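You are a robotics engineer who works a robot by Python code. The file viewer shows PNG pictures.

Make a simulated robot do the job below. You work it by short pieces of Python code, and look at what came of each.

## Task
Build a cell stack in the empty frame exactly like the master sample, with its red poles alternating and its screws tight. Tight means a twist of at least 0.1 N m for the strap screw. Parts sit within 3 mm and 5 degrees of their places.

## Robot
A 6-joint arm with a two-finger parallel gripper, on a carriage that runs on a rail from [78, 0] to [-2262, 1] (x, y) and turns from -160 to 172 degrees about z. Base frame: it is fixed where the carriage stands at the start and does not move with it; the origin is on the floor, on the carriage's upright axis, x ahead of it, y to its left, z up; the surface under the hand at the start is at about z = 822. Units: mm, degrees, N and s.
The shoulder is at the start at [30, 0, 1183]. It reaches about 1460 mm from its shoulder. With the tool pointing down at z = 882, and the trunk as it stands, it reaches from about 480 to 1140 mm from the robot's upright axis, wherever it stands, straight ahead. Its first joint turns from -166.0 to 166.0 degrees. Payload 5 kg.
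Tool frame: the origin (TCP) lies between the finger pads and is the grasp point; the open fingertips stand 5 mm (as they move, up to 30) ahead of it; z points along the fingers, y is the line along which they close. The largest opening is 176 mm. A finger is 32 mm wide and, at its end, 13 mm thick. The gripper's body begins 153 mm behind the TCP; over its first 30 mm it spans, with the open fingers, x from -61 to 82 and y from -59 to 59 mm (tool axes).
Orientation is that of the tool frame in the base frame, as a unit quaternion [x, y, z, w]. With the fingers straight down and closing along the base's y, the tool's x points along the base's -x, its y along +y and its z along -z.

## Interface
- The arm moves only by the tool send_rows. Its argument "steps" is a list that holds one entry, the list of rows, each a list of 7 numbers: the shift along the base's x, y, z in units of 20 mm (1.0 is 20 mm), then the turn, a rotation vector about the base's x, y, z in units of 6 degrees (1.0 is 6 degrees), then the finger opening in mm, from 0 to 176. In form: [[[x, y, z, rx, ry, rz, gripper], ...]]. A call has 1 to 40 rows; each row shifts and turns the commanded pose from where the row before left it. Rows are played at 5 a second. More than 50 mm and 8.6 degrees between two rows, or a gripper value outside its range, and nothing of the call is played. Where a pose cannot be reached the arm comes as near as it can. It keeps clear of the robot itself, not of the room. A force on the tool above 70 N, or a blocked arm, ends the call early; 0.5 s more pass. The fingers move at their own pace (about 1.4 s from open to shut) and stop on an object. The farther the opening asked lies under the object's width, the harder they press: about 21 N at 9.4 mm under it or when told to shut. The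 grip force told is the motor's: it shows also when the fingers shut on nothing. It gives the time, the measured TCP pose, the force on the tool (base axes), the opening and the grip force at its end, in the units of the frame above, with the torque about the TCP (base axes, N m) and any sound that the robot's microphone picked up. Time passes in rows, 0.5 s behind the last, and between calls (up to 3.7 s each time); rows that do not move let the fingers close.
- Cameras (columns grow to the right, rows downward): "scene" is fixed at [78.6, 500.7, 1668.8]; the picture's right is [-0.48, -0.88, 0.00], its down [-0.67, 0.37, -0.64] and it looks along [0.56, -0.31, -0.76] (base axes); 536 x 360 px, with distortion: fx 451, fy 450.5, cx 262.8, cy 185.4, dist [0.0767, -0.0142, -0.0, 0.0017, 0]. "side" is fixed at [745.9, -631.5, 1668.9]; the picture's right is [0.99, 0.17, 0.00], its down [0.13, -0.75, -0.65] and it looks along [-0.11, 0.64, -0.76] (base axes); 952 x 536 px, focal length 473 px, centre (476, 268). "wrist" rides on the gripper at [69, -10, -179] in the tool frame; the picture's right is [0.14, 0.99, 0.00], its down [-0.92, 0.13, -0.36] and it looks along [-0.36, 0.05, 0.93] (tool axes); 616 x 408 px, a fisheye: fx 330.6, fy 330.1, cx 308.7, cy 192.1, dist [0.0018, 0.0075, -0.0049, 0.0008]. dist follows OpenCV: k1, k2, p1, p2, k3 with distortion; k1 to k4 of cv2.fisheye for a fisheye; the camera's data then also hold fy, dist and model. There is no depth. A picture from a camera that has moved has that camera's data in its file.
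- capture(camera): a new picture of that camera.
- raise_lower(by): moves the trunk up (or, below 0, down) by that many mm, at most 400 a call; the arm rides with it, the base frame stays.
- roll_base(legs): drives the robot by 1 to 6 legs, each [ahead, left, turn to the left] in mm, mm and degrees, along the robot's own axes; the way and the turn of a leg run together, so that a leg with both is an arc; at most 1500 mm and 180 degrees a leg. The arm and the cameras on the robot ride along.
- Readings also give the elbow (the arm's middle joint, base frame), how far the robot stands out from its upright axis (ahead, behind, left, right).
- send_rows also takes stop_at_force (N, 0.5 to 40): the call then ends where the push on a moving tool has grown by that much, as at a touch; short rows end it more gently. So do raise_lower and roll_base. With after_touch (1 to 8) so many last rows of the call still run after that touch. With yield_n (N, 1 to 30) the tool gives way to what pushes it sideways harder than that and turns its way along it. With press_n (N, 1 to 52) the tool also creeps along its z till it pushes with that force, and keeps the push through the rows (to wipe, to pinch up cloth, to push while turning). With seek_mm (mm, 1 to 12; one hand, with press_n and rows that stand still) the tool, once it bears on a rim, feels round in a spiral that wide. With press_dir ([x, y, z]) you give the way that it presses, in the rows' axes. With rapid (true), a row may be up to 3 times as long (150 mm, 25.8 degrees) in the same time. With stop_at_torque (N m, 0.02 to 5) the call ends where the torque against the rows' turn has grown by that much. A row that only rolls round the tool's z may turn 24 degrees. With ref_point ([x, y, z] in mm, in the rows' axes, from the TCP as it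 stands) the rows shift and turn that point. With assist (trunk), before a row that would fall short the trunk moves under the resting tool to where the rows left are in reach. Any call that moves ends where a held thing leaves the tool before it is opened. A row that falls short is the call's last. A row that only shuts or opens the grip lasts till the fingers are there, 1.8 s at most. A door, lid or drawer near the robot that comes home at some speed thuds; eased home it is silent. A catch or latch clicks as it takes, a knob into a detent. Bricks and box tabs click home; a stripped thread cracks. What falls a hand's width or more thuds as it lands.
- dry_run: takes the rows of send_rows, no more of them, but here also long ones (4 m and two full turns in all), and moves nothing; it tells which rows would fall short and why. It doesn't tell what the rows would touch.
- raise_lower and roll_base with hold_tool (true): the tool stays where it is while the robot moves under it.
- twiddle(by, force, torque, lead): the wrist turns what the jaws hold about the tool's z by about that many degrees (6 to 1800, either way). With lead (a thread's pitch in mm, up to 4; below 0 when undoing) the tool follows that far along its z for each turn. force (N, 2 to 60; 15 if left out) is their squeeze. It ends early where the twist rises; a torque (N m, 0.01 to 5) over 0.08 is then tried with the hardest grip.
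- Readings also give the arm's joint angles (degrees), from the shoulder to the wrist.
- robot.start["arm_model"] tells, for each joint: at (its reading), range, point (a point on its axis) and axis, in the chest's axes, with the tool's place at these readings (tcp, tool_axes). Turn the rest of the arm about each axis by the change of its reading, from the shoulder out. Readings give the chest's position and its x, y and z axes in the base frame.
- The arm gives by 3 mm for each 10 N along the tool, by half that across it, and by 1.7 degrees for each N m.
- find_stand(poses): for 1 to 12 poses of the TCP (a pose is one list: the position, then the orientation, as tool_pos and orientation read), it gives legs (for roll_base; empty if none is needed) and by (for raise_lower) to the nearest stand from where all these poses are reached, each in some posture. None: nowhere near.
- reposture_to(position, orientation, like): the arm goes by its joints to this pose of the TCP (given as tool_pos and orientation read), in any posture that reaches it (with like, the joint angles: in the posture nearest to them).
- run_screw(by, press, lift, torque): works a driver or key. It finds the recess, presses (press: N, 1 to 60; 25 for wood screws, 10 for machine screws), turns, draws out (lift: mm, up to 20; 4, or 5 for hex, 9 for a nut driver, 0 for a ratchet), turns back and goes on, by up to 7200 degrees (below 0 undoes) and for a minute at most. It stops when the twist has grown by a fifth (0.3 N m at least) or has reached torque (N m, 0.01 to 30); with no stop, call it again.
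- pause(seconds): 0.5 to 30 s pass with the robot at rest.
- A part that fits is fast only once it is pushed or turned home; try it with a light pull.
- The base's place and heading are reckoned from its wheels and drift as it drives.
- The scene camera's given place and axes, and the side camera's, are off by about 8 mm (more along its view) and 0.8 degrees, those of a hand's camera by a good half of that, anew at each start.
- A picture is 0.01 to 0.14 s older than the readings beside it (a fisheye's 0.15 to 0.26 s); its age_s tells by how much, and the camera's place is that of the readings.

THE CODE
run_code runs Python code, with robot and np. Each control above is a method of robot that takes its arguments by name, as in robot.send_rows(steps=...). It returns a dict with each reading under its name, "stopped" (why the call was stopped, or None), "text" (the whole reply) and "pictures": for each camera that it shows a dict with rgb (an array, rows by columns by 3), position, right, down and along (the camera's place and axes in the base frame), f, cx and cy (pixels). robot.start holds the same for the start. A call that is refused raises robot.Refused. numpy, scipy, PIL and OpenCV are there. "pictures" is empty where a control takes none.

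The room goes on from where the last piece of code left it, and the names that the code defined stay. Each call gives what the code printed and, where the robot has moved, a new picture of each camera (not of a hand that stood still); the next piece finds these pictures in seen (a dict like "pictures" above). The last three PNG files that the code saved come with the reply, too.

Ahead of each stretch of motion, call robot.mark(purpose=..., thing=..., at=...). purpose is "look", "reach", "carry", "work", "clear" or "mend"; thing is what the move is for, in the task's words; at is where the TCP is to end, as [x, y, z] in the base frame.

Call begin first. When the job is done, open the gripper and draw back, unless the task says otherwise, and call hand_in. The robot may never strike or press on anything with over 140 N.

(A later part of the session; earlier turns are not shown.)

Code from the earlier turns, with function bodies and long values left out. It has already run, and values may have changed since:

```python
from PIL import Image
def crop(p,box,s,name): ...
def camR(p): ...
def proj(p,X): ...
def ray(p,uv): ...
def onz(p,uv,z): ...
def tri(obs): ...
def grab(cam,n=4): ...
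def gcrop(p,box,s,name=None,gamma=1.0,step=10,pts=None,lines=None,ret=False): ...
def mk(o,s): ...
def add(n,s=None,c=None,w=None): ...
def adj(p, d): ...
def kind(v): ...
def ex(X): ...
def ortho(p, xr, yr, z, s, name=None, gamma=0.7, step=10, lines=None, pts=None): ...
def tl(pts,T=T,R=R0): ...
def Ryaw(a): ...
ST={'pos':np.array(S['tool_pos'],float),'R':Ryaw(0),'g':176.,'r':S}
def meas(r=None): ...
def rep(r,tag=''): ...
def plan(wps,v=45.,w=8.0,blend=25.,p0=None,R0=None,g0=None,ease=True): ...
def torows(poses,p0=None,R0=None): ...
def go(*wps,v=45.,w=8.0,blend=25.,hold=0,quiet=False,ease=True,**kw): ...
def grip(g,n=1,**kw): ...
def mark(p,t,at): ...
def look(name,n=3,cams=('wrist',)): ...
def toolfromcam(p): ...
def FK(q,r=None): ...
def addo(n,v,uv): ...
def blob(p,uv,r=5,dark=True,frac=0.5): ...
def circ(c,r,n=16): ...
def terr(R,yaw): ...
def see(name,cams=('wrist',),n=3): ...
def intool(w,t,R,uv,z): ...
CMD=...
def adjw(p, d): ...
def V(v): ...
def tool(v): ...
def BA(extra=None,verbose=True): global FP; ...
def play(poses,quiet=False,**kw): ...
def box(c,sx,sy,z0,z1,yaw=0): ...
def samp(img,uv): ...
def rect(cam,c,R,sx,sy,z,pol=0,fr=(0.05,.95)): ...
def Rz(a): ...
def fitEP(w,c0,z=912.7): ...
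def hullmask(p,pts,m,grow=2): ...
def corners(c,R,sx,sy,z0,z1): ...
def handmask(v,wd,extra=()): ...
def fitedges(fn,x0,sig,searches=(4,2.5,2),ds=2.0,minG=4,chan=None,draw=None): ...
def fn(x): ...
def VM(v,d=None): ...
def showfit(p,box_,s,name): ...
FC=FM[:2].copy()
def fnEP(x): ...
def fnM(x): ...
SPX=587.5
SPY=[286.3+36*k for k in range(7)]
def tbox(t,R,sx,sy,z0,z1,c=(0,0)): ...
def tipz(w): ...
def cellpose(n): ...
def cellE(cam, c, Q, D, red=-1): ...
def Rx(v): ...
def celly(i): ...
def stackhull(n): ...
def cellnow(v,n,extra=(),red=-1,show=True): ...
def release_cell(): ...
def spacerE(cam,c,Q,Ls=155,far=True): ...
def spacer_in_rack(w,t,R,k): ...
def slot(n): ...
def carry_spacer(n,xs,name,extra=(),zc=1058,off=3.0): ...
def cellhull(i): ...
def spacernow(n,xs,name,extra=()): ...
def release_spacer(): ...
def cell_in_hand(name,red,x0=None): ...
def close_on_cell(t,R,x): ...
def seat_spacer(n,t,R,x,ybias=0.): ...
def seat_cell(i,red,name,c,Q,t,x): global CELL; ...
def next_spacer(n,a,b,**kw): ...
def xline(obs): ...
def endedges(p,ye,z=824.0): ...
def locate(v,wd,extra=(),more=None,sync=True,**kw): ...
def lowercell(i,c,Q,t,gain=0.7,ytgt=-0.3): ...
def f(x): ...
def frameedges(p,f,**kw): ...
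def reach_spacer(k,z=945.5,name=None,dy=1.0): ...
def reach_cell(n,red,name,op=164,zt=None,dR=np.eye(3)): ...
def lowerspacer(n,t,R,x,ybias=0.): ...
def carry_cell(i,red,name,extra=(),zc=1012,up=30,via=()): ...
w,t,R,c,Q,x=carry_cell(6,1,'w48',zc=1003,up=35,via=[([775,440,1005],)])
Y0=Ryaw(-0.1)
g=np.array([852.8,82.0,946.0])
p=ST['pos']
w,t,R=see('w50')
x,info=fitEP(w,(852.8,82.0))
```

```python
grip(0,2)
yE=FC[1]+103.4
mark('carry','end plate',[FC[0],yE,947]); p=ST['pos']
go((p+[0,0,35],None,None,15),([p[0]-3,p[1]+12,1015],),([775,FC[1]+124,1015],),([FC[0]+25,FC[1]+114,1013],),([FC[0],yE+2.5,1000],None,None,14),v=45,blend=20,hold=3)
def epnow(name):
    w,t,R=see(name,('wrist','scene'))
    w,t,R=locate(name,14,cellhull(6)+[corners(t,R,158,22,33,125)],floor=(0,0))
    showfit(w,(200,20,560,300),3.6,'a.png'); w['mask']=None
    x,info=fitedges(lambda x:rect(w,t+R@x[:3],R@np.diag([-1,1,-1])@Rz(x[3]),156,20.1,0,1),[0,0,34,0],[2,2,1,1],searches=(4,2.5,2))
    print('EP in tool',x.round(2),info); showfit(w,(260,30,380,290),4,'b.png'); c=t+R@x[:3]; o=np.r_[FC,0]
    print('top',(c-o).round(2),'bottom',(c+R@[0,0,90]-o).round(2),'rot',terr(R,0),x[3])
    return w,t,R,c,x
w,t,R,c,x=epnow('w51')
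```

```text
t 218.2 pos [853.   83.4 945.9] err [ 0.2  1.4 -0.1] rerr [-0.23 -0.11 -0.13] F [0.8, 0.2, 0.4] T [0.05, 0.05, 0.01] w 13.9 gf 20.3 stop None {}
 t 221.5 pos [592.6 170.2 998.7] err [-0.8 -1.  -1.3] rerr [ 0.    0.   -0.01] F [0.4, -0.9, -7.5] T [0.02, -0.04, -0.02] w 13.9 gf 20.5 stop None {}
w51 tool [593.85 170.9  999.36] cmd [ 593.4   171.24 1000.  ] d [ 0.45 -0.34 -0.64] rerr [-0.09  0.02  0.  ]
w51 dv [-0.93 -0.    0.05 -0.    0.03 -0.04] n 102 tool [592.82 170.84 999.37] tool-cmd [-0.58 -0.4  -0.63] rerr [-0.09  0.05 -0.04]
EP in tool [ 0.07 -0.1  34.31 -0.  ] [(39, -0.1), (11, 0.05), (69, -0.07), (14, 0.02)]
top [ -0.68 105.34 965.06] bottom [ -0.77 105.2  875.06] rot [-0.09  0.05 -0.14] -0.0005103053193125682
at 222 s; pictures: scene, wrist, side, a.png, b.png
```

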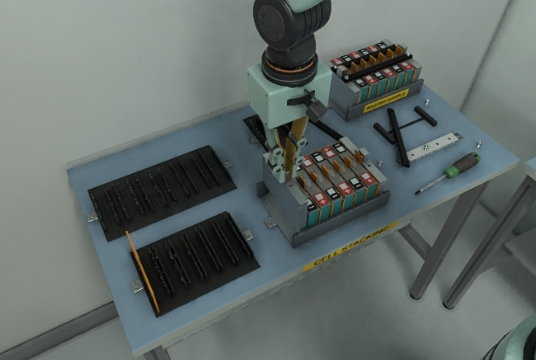

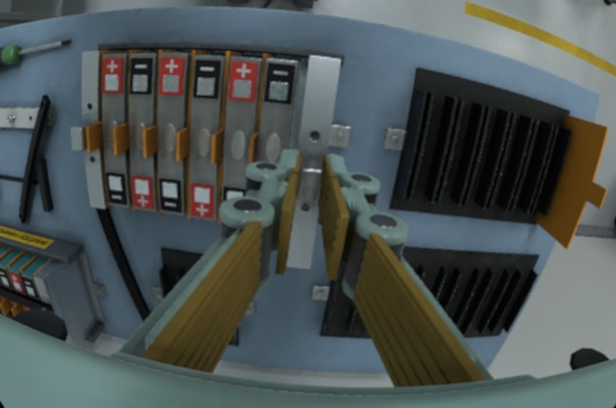

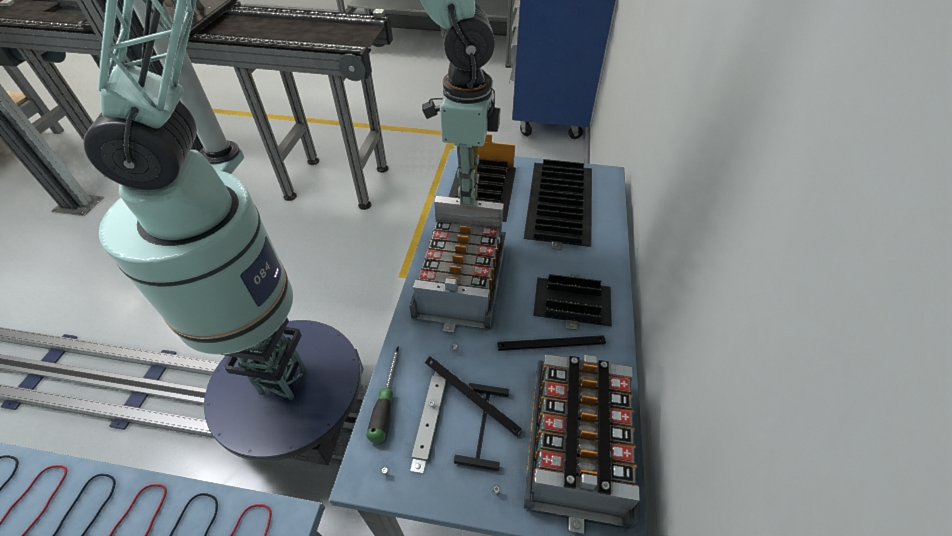

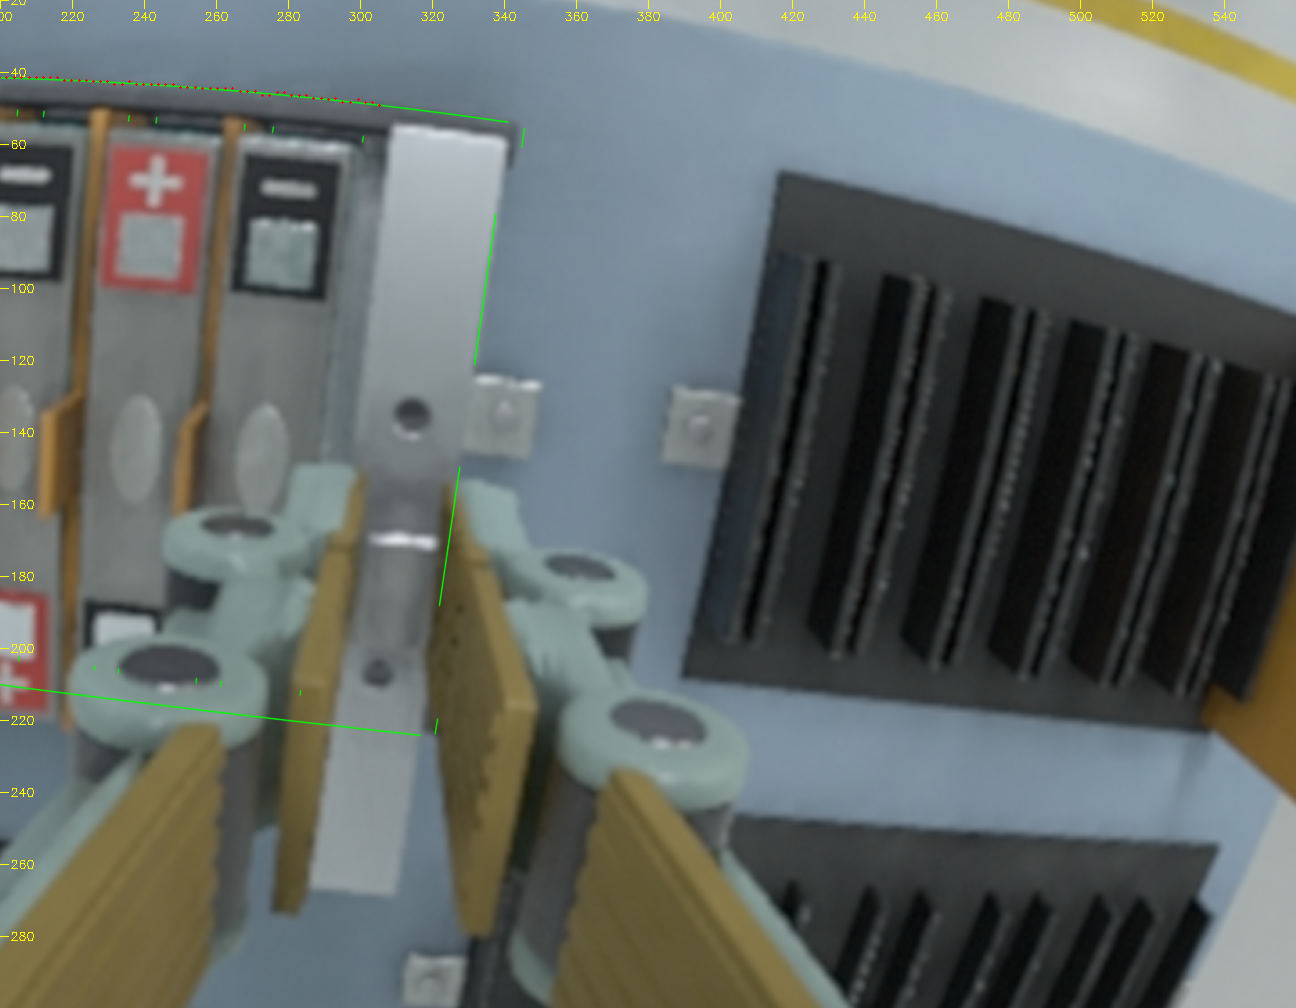

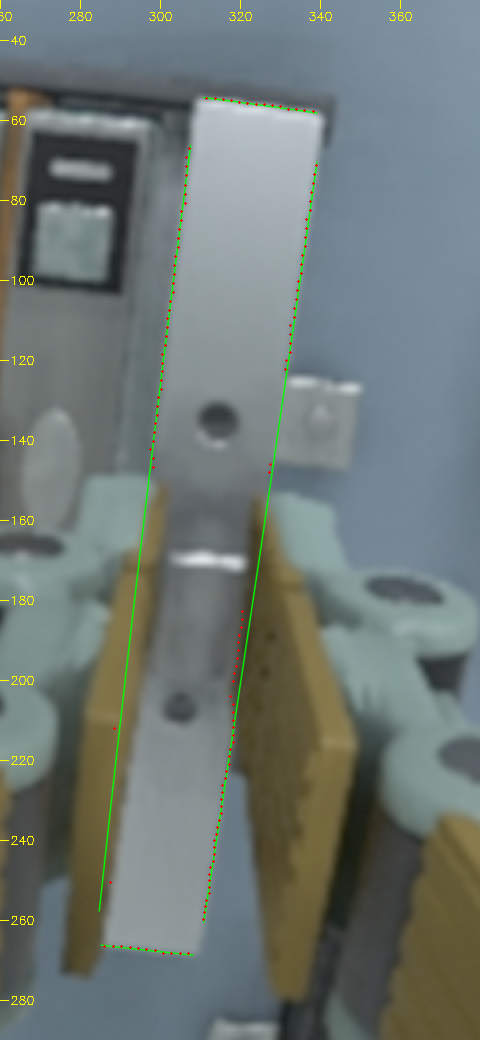

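```python
b=c+R@[0,0,60]; d=np.array([FC[0]-b[0],FC[1]+103.3-b[1],0]); H=(c+R@[0,0,90])[2]-823.5; print(d,H)
p=ST['pos']+d
r=go((p+[0,0,-2],None,None,2.0),(p+[0,0,-H+4],None,None,5),(p+[0,0,-H-5],None,None,2),blend=1,ease=False,stop_at_force=6)
w,t,R,c,x=epnow('w52')
```

```text
[ 0.74055471 -1.9447878   0.        ] 51.562235132656724
 t 223.1 pos [593.1 169.2 986.7] err [-0.6  0.2 -1. ] rerr [ 0.    0.11 -0.13] F [-0.6, -0.4, -7.5] T [0.02, 0.0, -0.02] w 13.9 gf 20.7 stop stopped in row 5: the force on the tool changed by as much as was asked; the commanded pose now lies on the row's line, as far along as the tool got {}
w52 tool [594.24 170.36 987.95] cmd [593.68 168.97 987.7 ] d [0.56 1.38 0.25] rerr [-0.18  0.1  -0.12]
w52 dv [-0.25  0.1   0.38 -0.    0.01  0.03] n 125 tool [593.96 170.48 988.32] tool-cmd [0.28 1.51 0.62] rerr [-0.19  0.1  -0.09]
EP in tool [ 0.06  0.03 34.1  -0.12] [(39, 0.17), (11, -0.12), (80, 0.07), (14, -0.03)]
top [  0.44 105.06 954.22] bottom [  0.27 104.77 864.22] rot [-0.19  0.1  -0.19] -0.11715634364078971
at 223 s; pictures: scene, wrist, side, a.png, b.png
```

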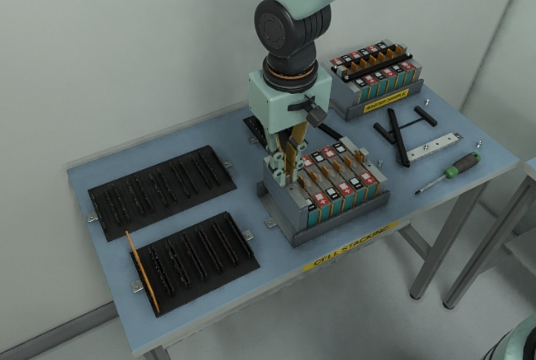

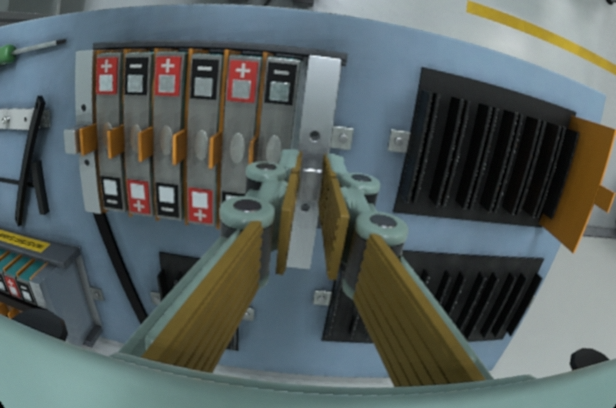

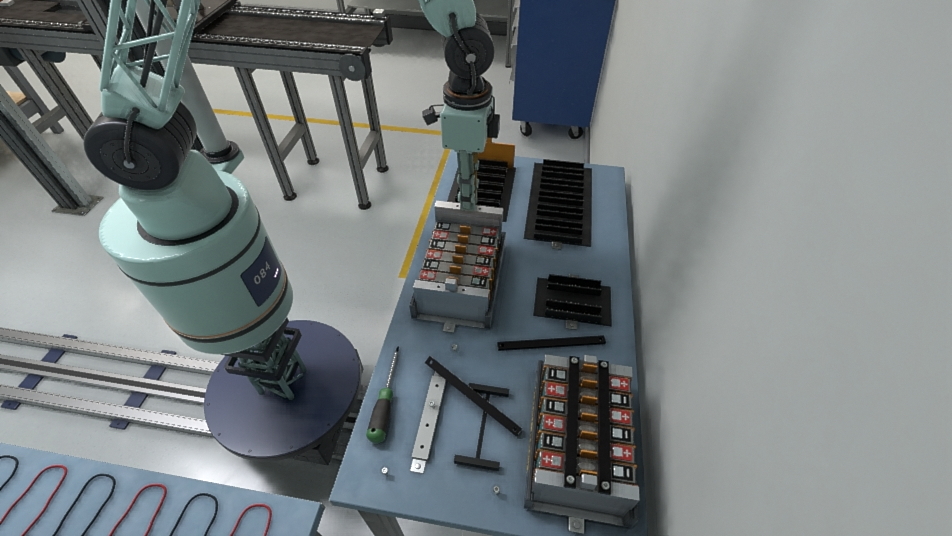

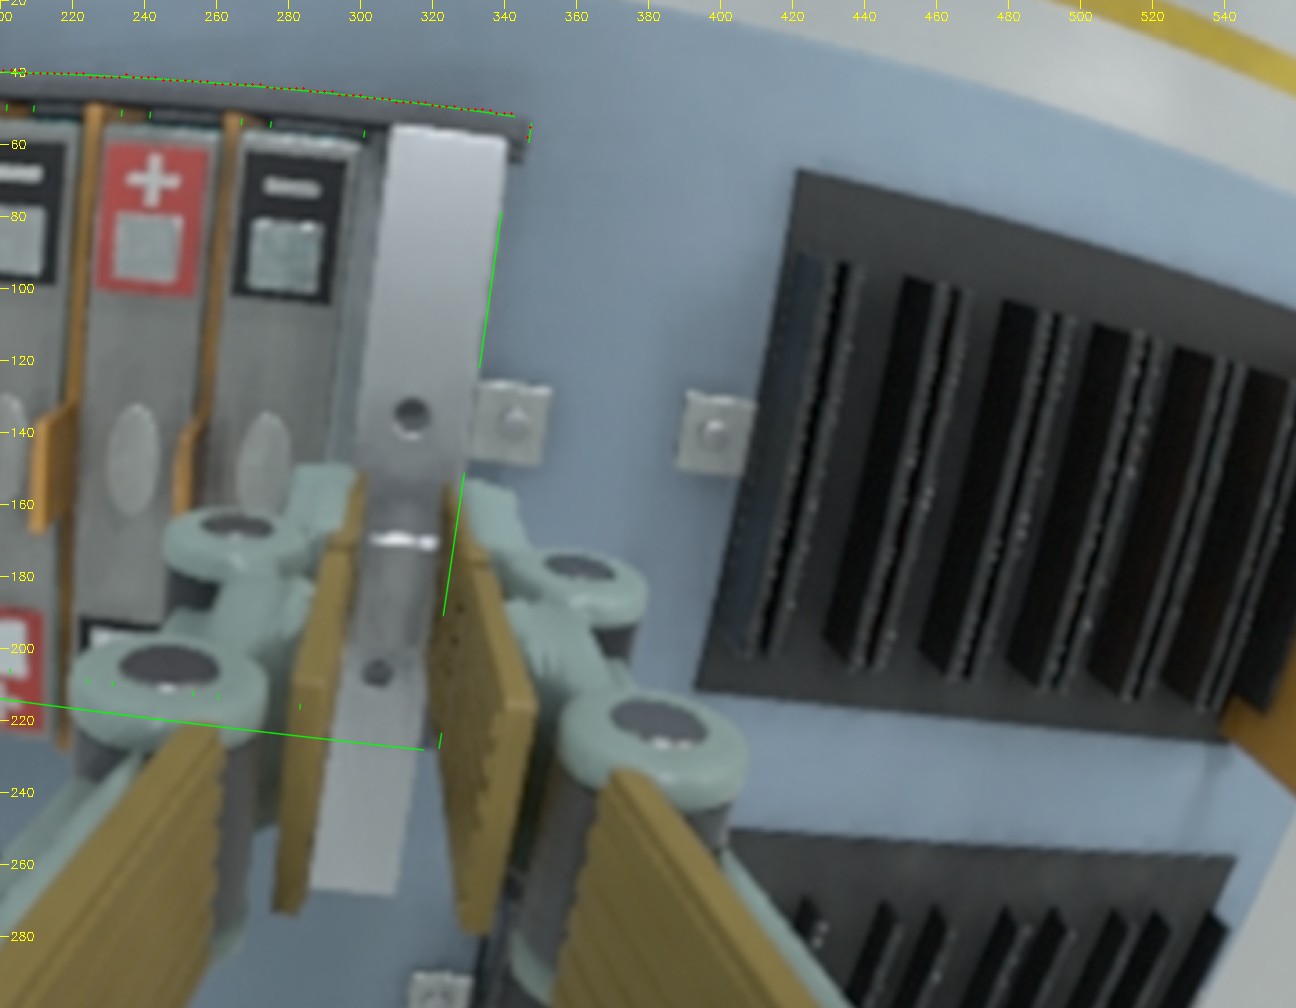

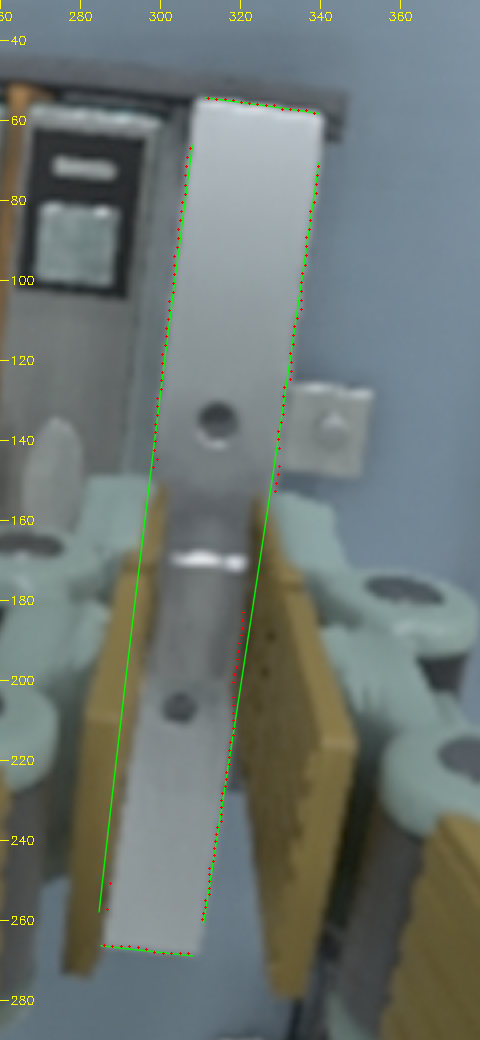

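```python
b=c+R@[0,0,70]; d=np.array([FC[0]-b[0],FC[1]+103.2-b[1],0]); H=(c+R@[0,0,90])[2]-823.5; print(d,H)
p=ST['pos']+d
r=go((p+[0,0,-0.3],None,None,1.0),(p+[0,0,-6],None,None,3),(p+[0,0,-H+4],None,None,5),(p+[0,0,-H-5],None,None,2),blend=0.3,ease=False,stop_at_force=6)
w,t,R,c,x=epnow('w53')
```

```text
[-0.30902658 -1.63581117  0.        ] 40.71896842312174
 t 226.5 pos [591.9 167.5 947.1] err [-1.7 -1.  -1. ] rerr [ 0.11 -0.   -0.01] F [-0.3, -0.1, -4.5] T [0.0, -0.05, -0.02] w 13.9 gf 20.7 stop stopped in row 14: the force on the tool changed by as much as was asked; the commanded pose now lies on the row's line, as far along as the tool got {}
w53 tool [593.27 167.69 948.62] cmd [593.59 168.55 948.1 ] d [-0.32 -0.86  0.52] rerr [-0.18 -0.04 -0.1 ]
w53 dv [-0.25  0.51 -0.39  0.01  0.01 -0.02] n 166 tool [592.99 168.21 948.22] tool-cmd [-0.6  -0.34  0.12] rerr [-0.17 -0.03 -0.12]
EP in tool [ 0.05 -0.07 34.25  0.05] [(39, -0.18), (11, 0.04), (72, -0.22), (14, 0.05)]
top [ -0.44 102.7  913.98] bottom [ -0.39 102.43 823.98] rot [-0.17 -0.03 -0.22] 0.045532151154388925
at 226 s; pictures: scene, wrist, side, a.png, b.png
```

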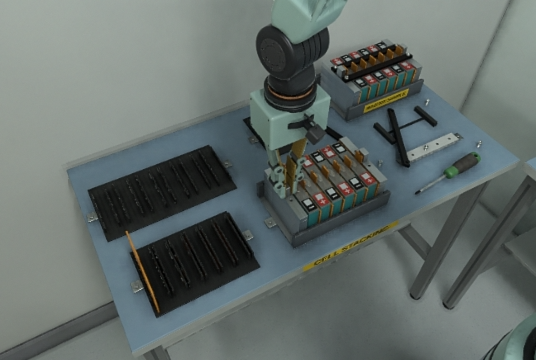

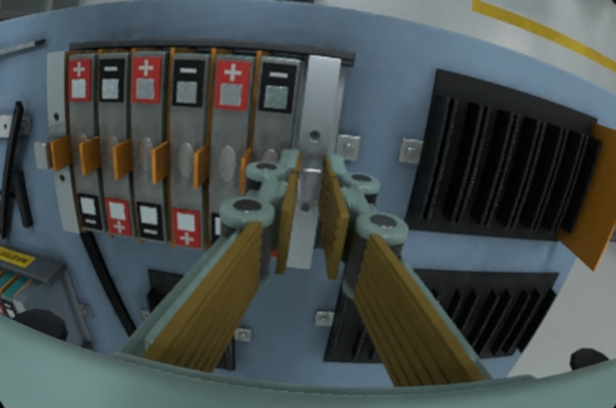

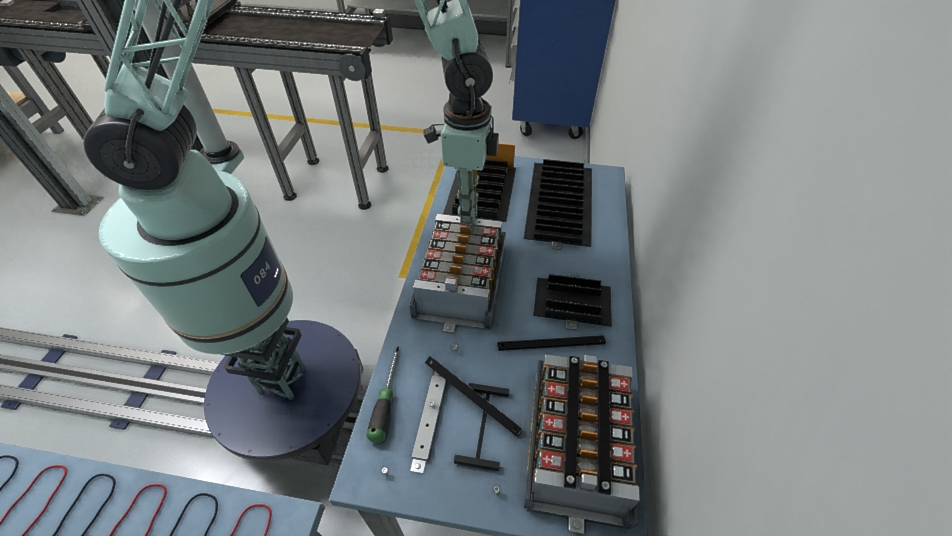

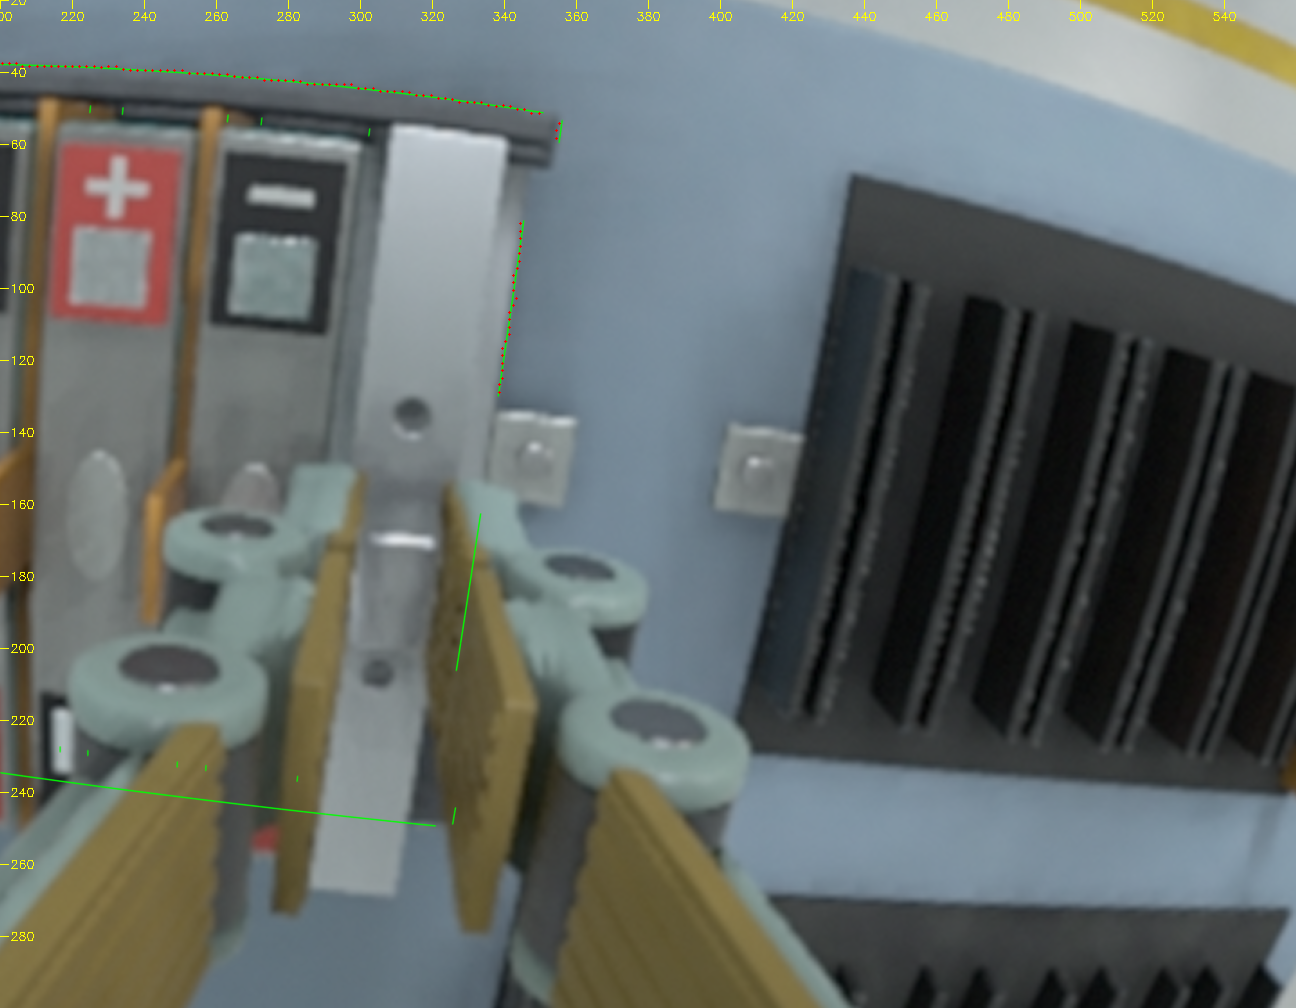

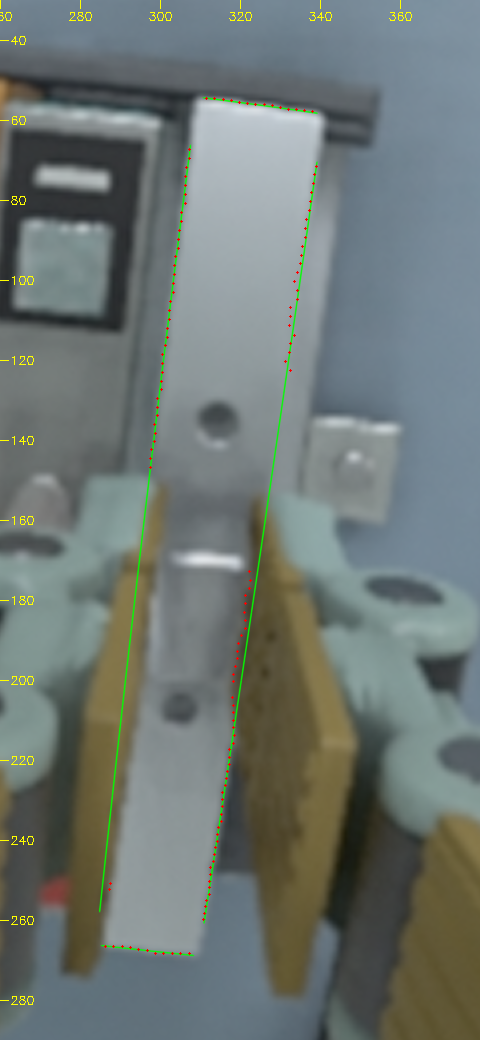

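```python
p=ST['pos']
r=go((p+[0.5,2.3,0.2],None,None,0.8),ease=False,hold=1,stop_at_force=4)
w,t,R,c,x=epnow('w54')
```

```text
t 227.4 pos [593.6 169.4 946.4] err [-0.  -1.2 -2. ] rerr [-0.23  0.11 -0.01] F [0.1, -1.1, -6.3] T [-0.13, -0.02, 0.07] w 13.9 gf 20.5 stop None {}
w54 tool [594.51 169.6  947.36] cmd [593.61 170.57 948.4 ] d [ 0.9  -0.98 -1.04] rerr [-0.35  0.07 -0.07]
w54 dv [-0.93 -0.1   0.11 -0.02  0.03 -0.03] n 165 tool [593.5  169.4  947.43] tool-cmd [-0.11 -1.17 -0.97] rerr [-0.37  0.1  -0.1 ]
EP in tool [ 0.05 -0.09 34.14  0.06] [(41, -0.2), (11, 0.12), (70, -0.26), (14, 0.05)]
top [ -0.01 103.75 913.29] bottom [ -0.16 103.17 823.29] rot [-0.37  0.1  -0.2 ] 0.06273179106904135
at 227 s; pictures: scene, wrist, side, a.png, b.png
```

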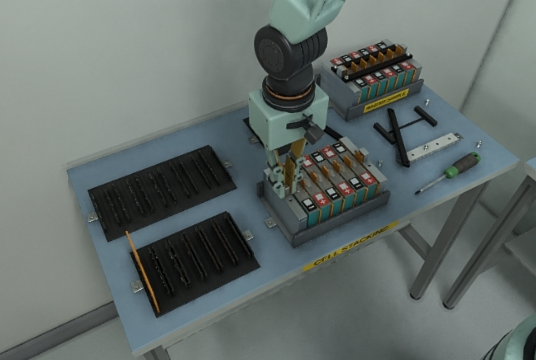

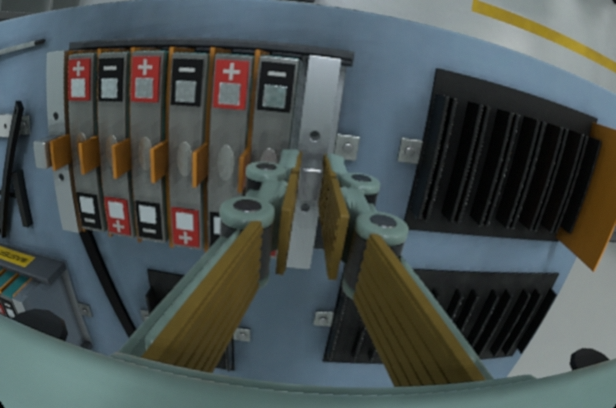

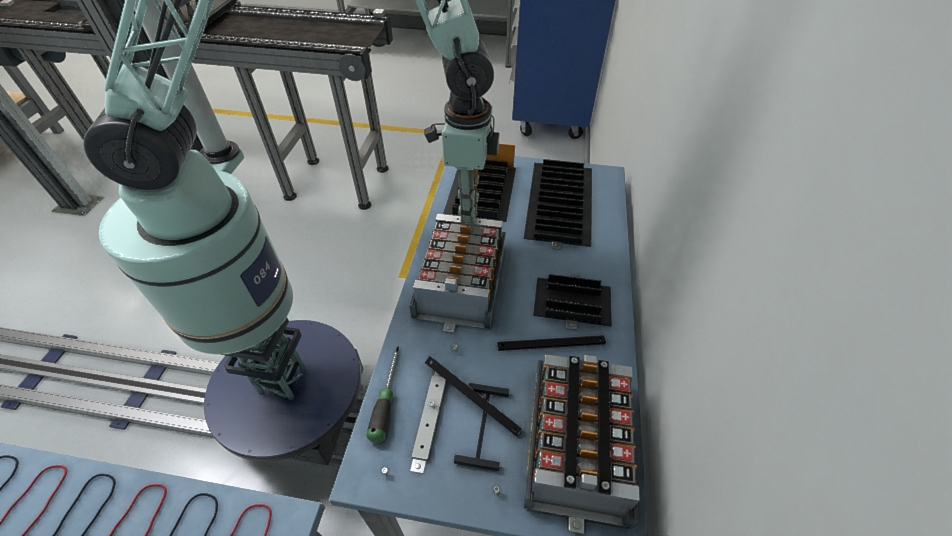

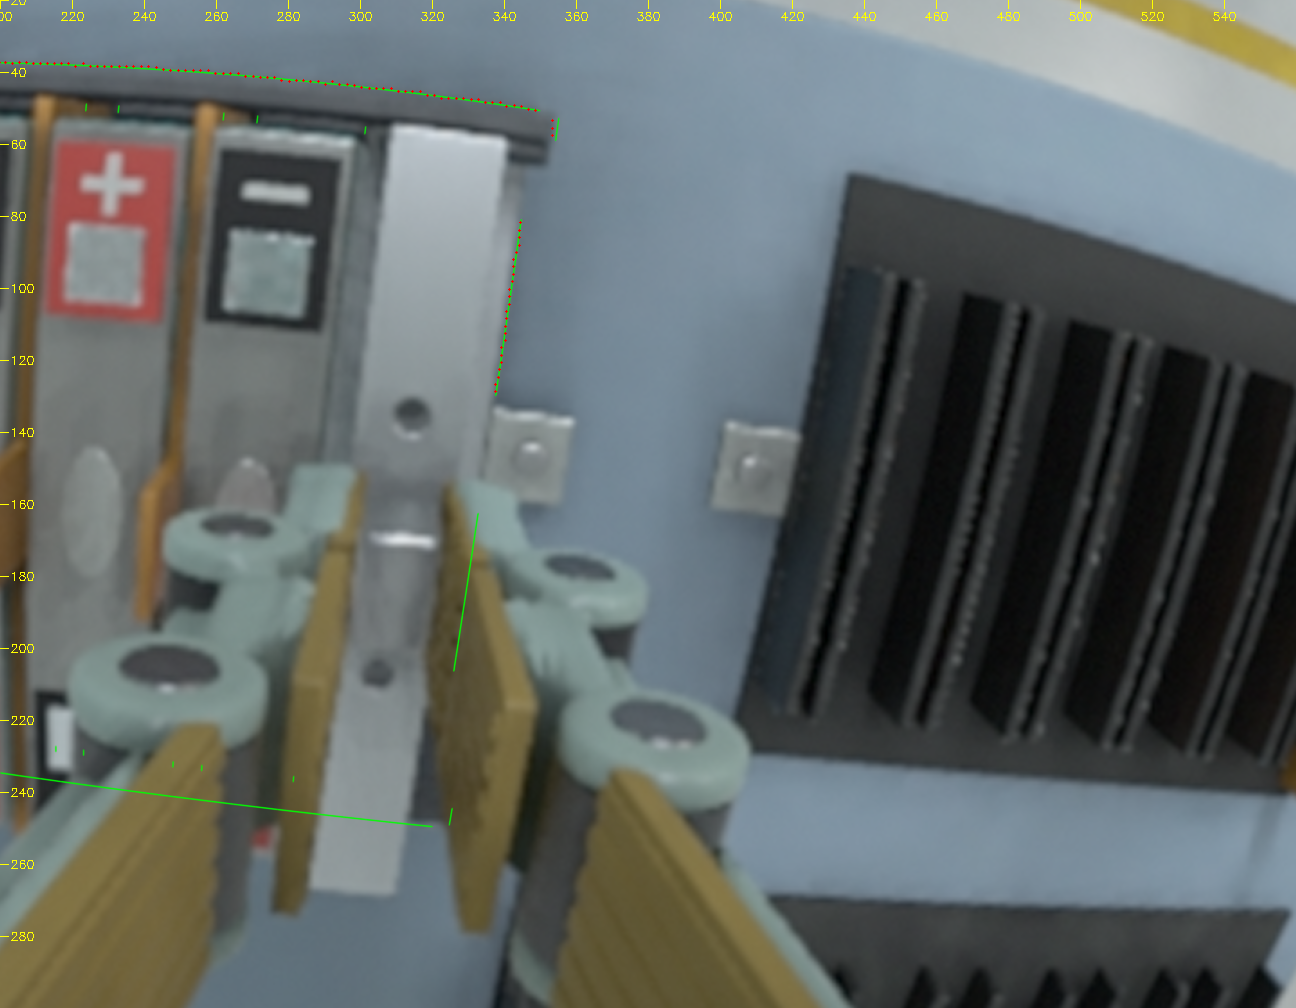

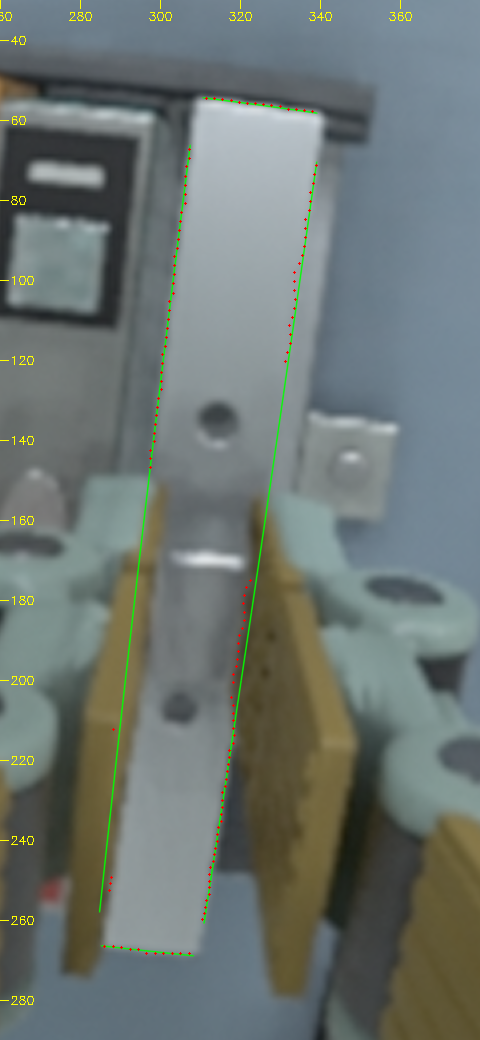

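```python
mark('clear','end plate',ST['pos']+[0,0,40])
play([(ST['pos']+[0,-0.6,0],ST['R'],26)],quiet=True); grip(26,1)
print(SPX,SPY)
k=6
g=np.array([SPX+.3,SPY[k]-1.5,954.0]); print(g); mark('reach','spacer',g); p=ST['pos']
go((p+[0,0,40],None,26,18),([p[0],p[1]+40,995],None,26),([g[0],g[1],992],Y0,17),(g,None,17,16),v=45,blend=20,hold=3)
w,t,R=see('w55'); CMD['w55']=ST['pos'].copy()
xs=spacer_in_rack(w,t,R,k)
```

```text
t 228.3 pos [593.8 169.6 946.4] err [ 0.3  0.6 -1.2] rerr [-0.23  0.11 -0.01] F [0.1, 0.0, -0.2] T [0.01, -0.02, 0.0] w 25.6 gf 0.1 stop None {}
587.5 [286.3, 322.3, 358.3, 394.3, 430.3, 466.3, 502.3]
[587.8 500.8 954. ]
 t 231.8 pos [587.  500.9 954.8] err [-0.8  0.1  0.8] rerr [-0.11 -0.11 -0.01] F [-0.3, -0.8, 0.1] T [0.0, -0.02, 0.04] w 16.8 gf 0.1 stop None {}
w55 tool [588.34 502.52 954.66] cmd [587.8 500.8 954. ] d [0.54 1.72 0.66] rerr [-0.29 -0.17  0.05]
spacer in tool [ 0.54 -0.97 44.83 -0.05] [(3, -0.0), (75, -0.23), (75, 0.24), (32, -0.2), (32, 0.19), (2, -0.01)]
at 232 s; pictures: scene, wrist, side, a.png
```

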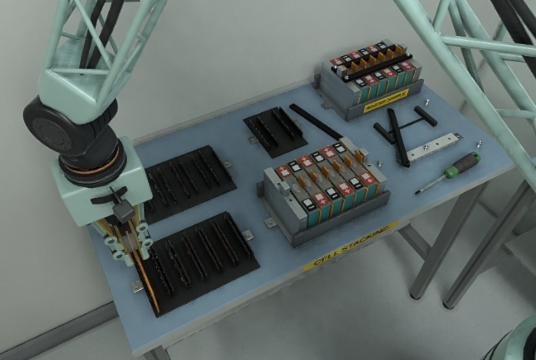

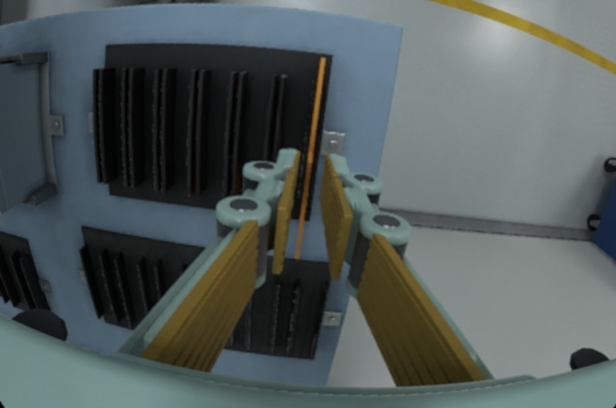

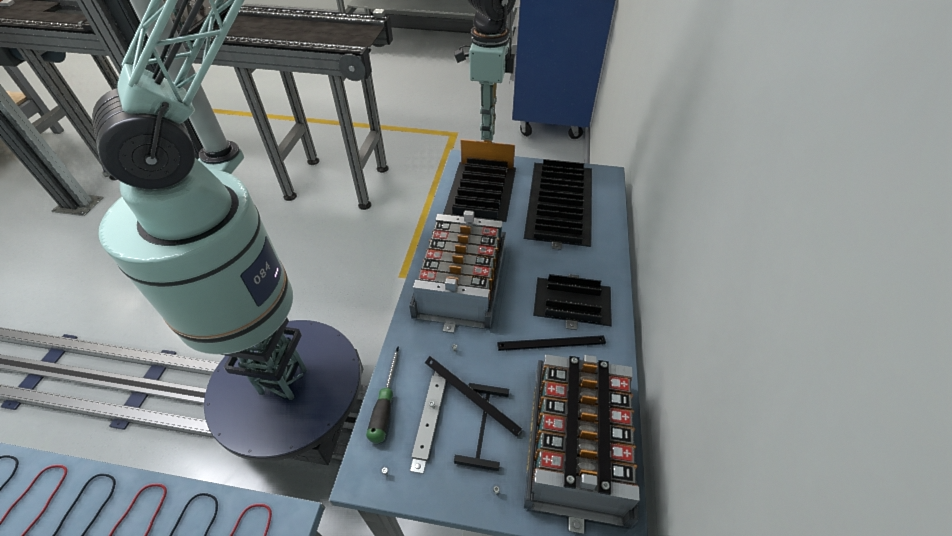

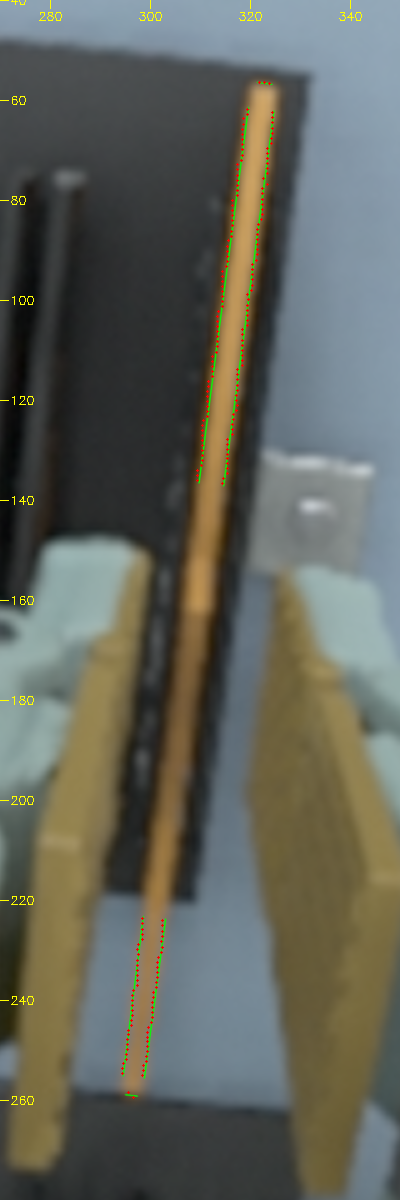

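```python
grip(0,2)
ys=FC[1]+91.1; zh=920+87+xs[2]; zc=1086
mark('carry','spacer',[FC[0],ys,967]); p=ST['pos']; xx=FC[0]+xs[0]
go((p+[0,0,35],None,None,15),([p[0],p[1]-25,1060],),([xx,ys+90,zc],),([xx,ys+10,zc],None,None,30),([xx,ys+0.5,zc-10],None,None,8),([xx,ys+0.3,zh],None,None,8),v=45,blend=20,hold=3)
def sp7now(name):
    w,t,R=see(name,('wrist','scene','side')); CMD[name]=ST['pos'].copy()
    hull=[corners(np.array([FC[0],FC[1],0]),np.eye(3),157,228,823,914),corners(np.array([FC[0],FC[1],0]),np.eye(3),25,222,910,938)]
    w,t,R=locate(name,3,hull+[corners(t,R,157,4,xs[2]-1,xs[2]+88)],floor=(0,0))
    showfit(w,(200,20,560,280),4,'a.png')
    w['mask']=None
    x,info=fitedges(lambda x:spacerE(w,t+R@x[:3],R@Rz(x[3]),far=False),[xs[0],0,xs[2],0],[1,1,.3,.5],searches=(3,2),ds=1)
    print('spacer in tool',x.round(2),info); c=t+R@x[:3]; o=np.r_[FC,0]
    print('top',(c-o).round(2),'bottom',(c+R@[0,0,87]-o).round(2),'rot',terr(R@Rz(x[3]),0))
    L=tbox(t,R,155,3,x[2],x[2]+87,x[:2])
    a=gcrop(w,(280,40,345,160),8,None,0.6,ret=True); b=gcrop(w,(280,40,345,160),8,None,0.6,lines=L,ret=True)
    sc=V('scene'+name[1:]); q=proj(sc,c+[0,0,-43]); cc=gcrop(sc,(int(q[0])-36,int(q[1])-48,int(q[0])+36,int(q[1])+48),10,None,0.7,lines=L[:2],ret=True)
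    Image.fromarray(np.hstack([a,b,cc])).save('b.png')
    return w,t,R,c,x
w,t,R,c,x=sp7now('w56')
```

```text
t 232.8 pos [587.  500.9 954.7] err [-0.8  0.1  0.7] rerr [-0.11 -0.11 -0.01] F [0.8, -0.3, 0.9] T [-0.01, -0.02, 0.01] w 2.9 gf 15.4 stop None {}
 t 237.1 pos [ 595.   157.5 1051.9] err [1.1 0.8 0.1] rerr [-0.11 -0.11 -0.01] F [0.2, -0.5, -1.9] T [0.0, 0.0, -0.03] w 2.9 gf 15.2 stop None {}
w56 tool [ 594.08  157.93 1055.27] cmd [ 593.94  156.74 1051.83] d [0.14 1.19 3.45] rerr [-0.31 -0.02  0.02]
w56 dv [ 0.29  0.21 -0.23  0.01 -0.01 -0.01] n 127 tool [ 594.42  158.13 1055.06] tool-cmd [0.48 1.39 3.24] rerr [-0.31 -0.03  0.  ]
spacer in tool [ 0.09 -0.02 44.88 -0.05] [(3, 0.0), (75, 0.12), (75, -0.13)]
top [   0.95   92.53 1010.19] bottom [  1.01  92.07 923.19] rot [-0.31 -0.04 -0.05]
at 237 s; pictures: scene, wrist, side, a.png, b.png
```

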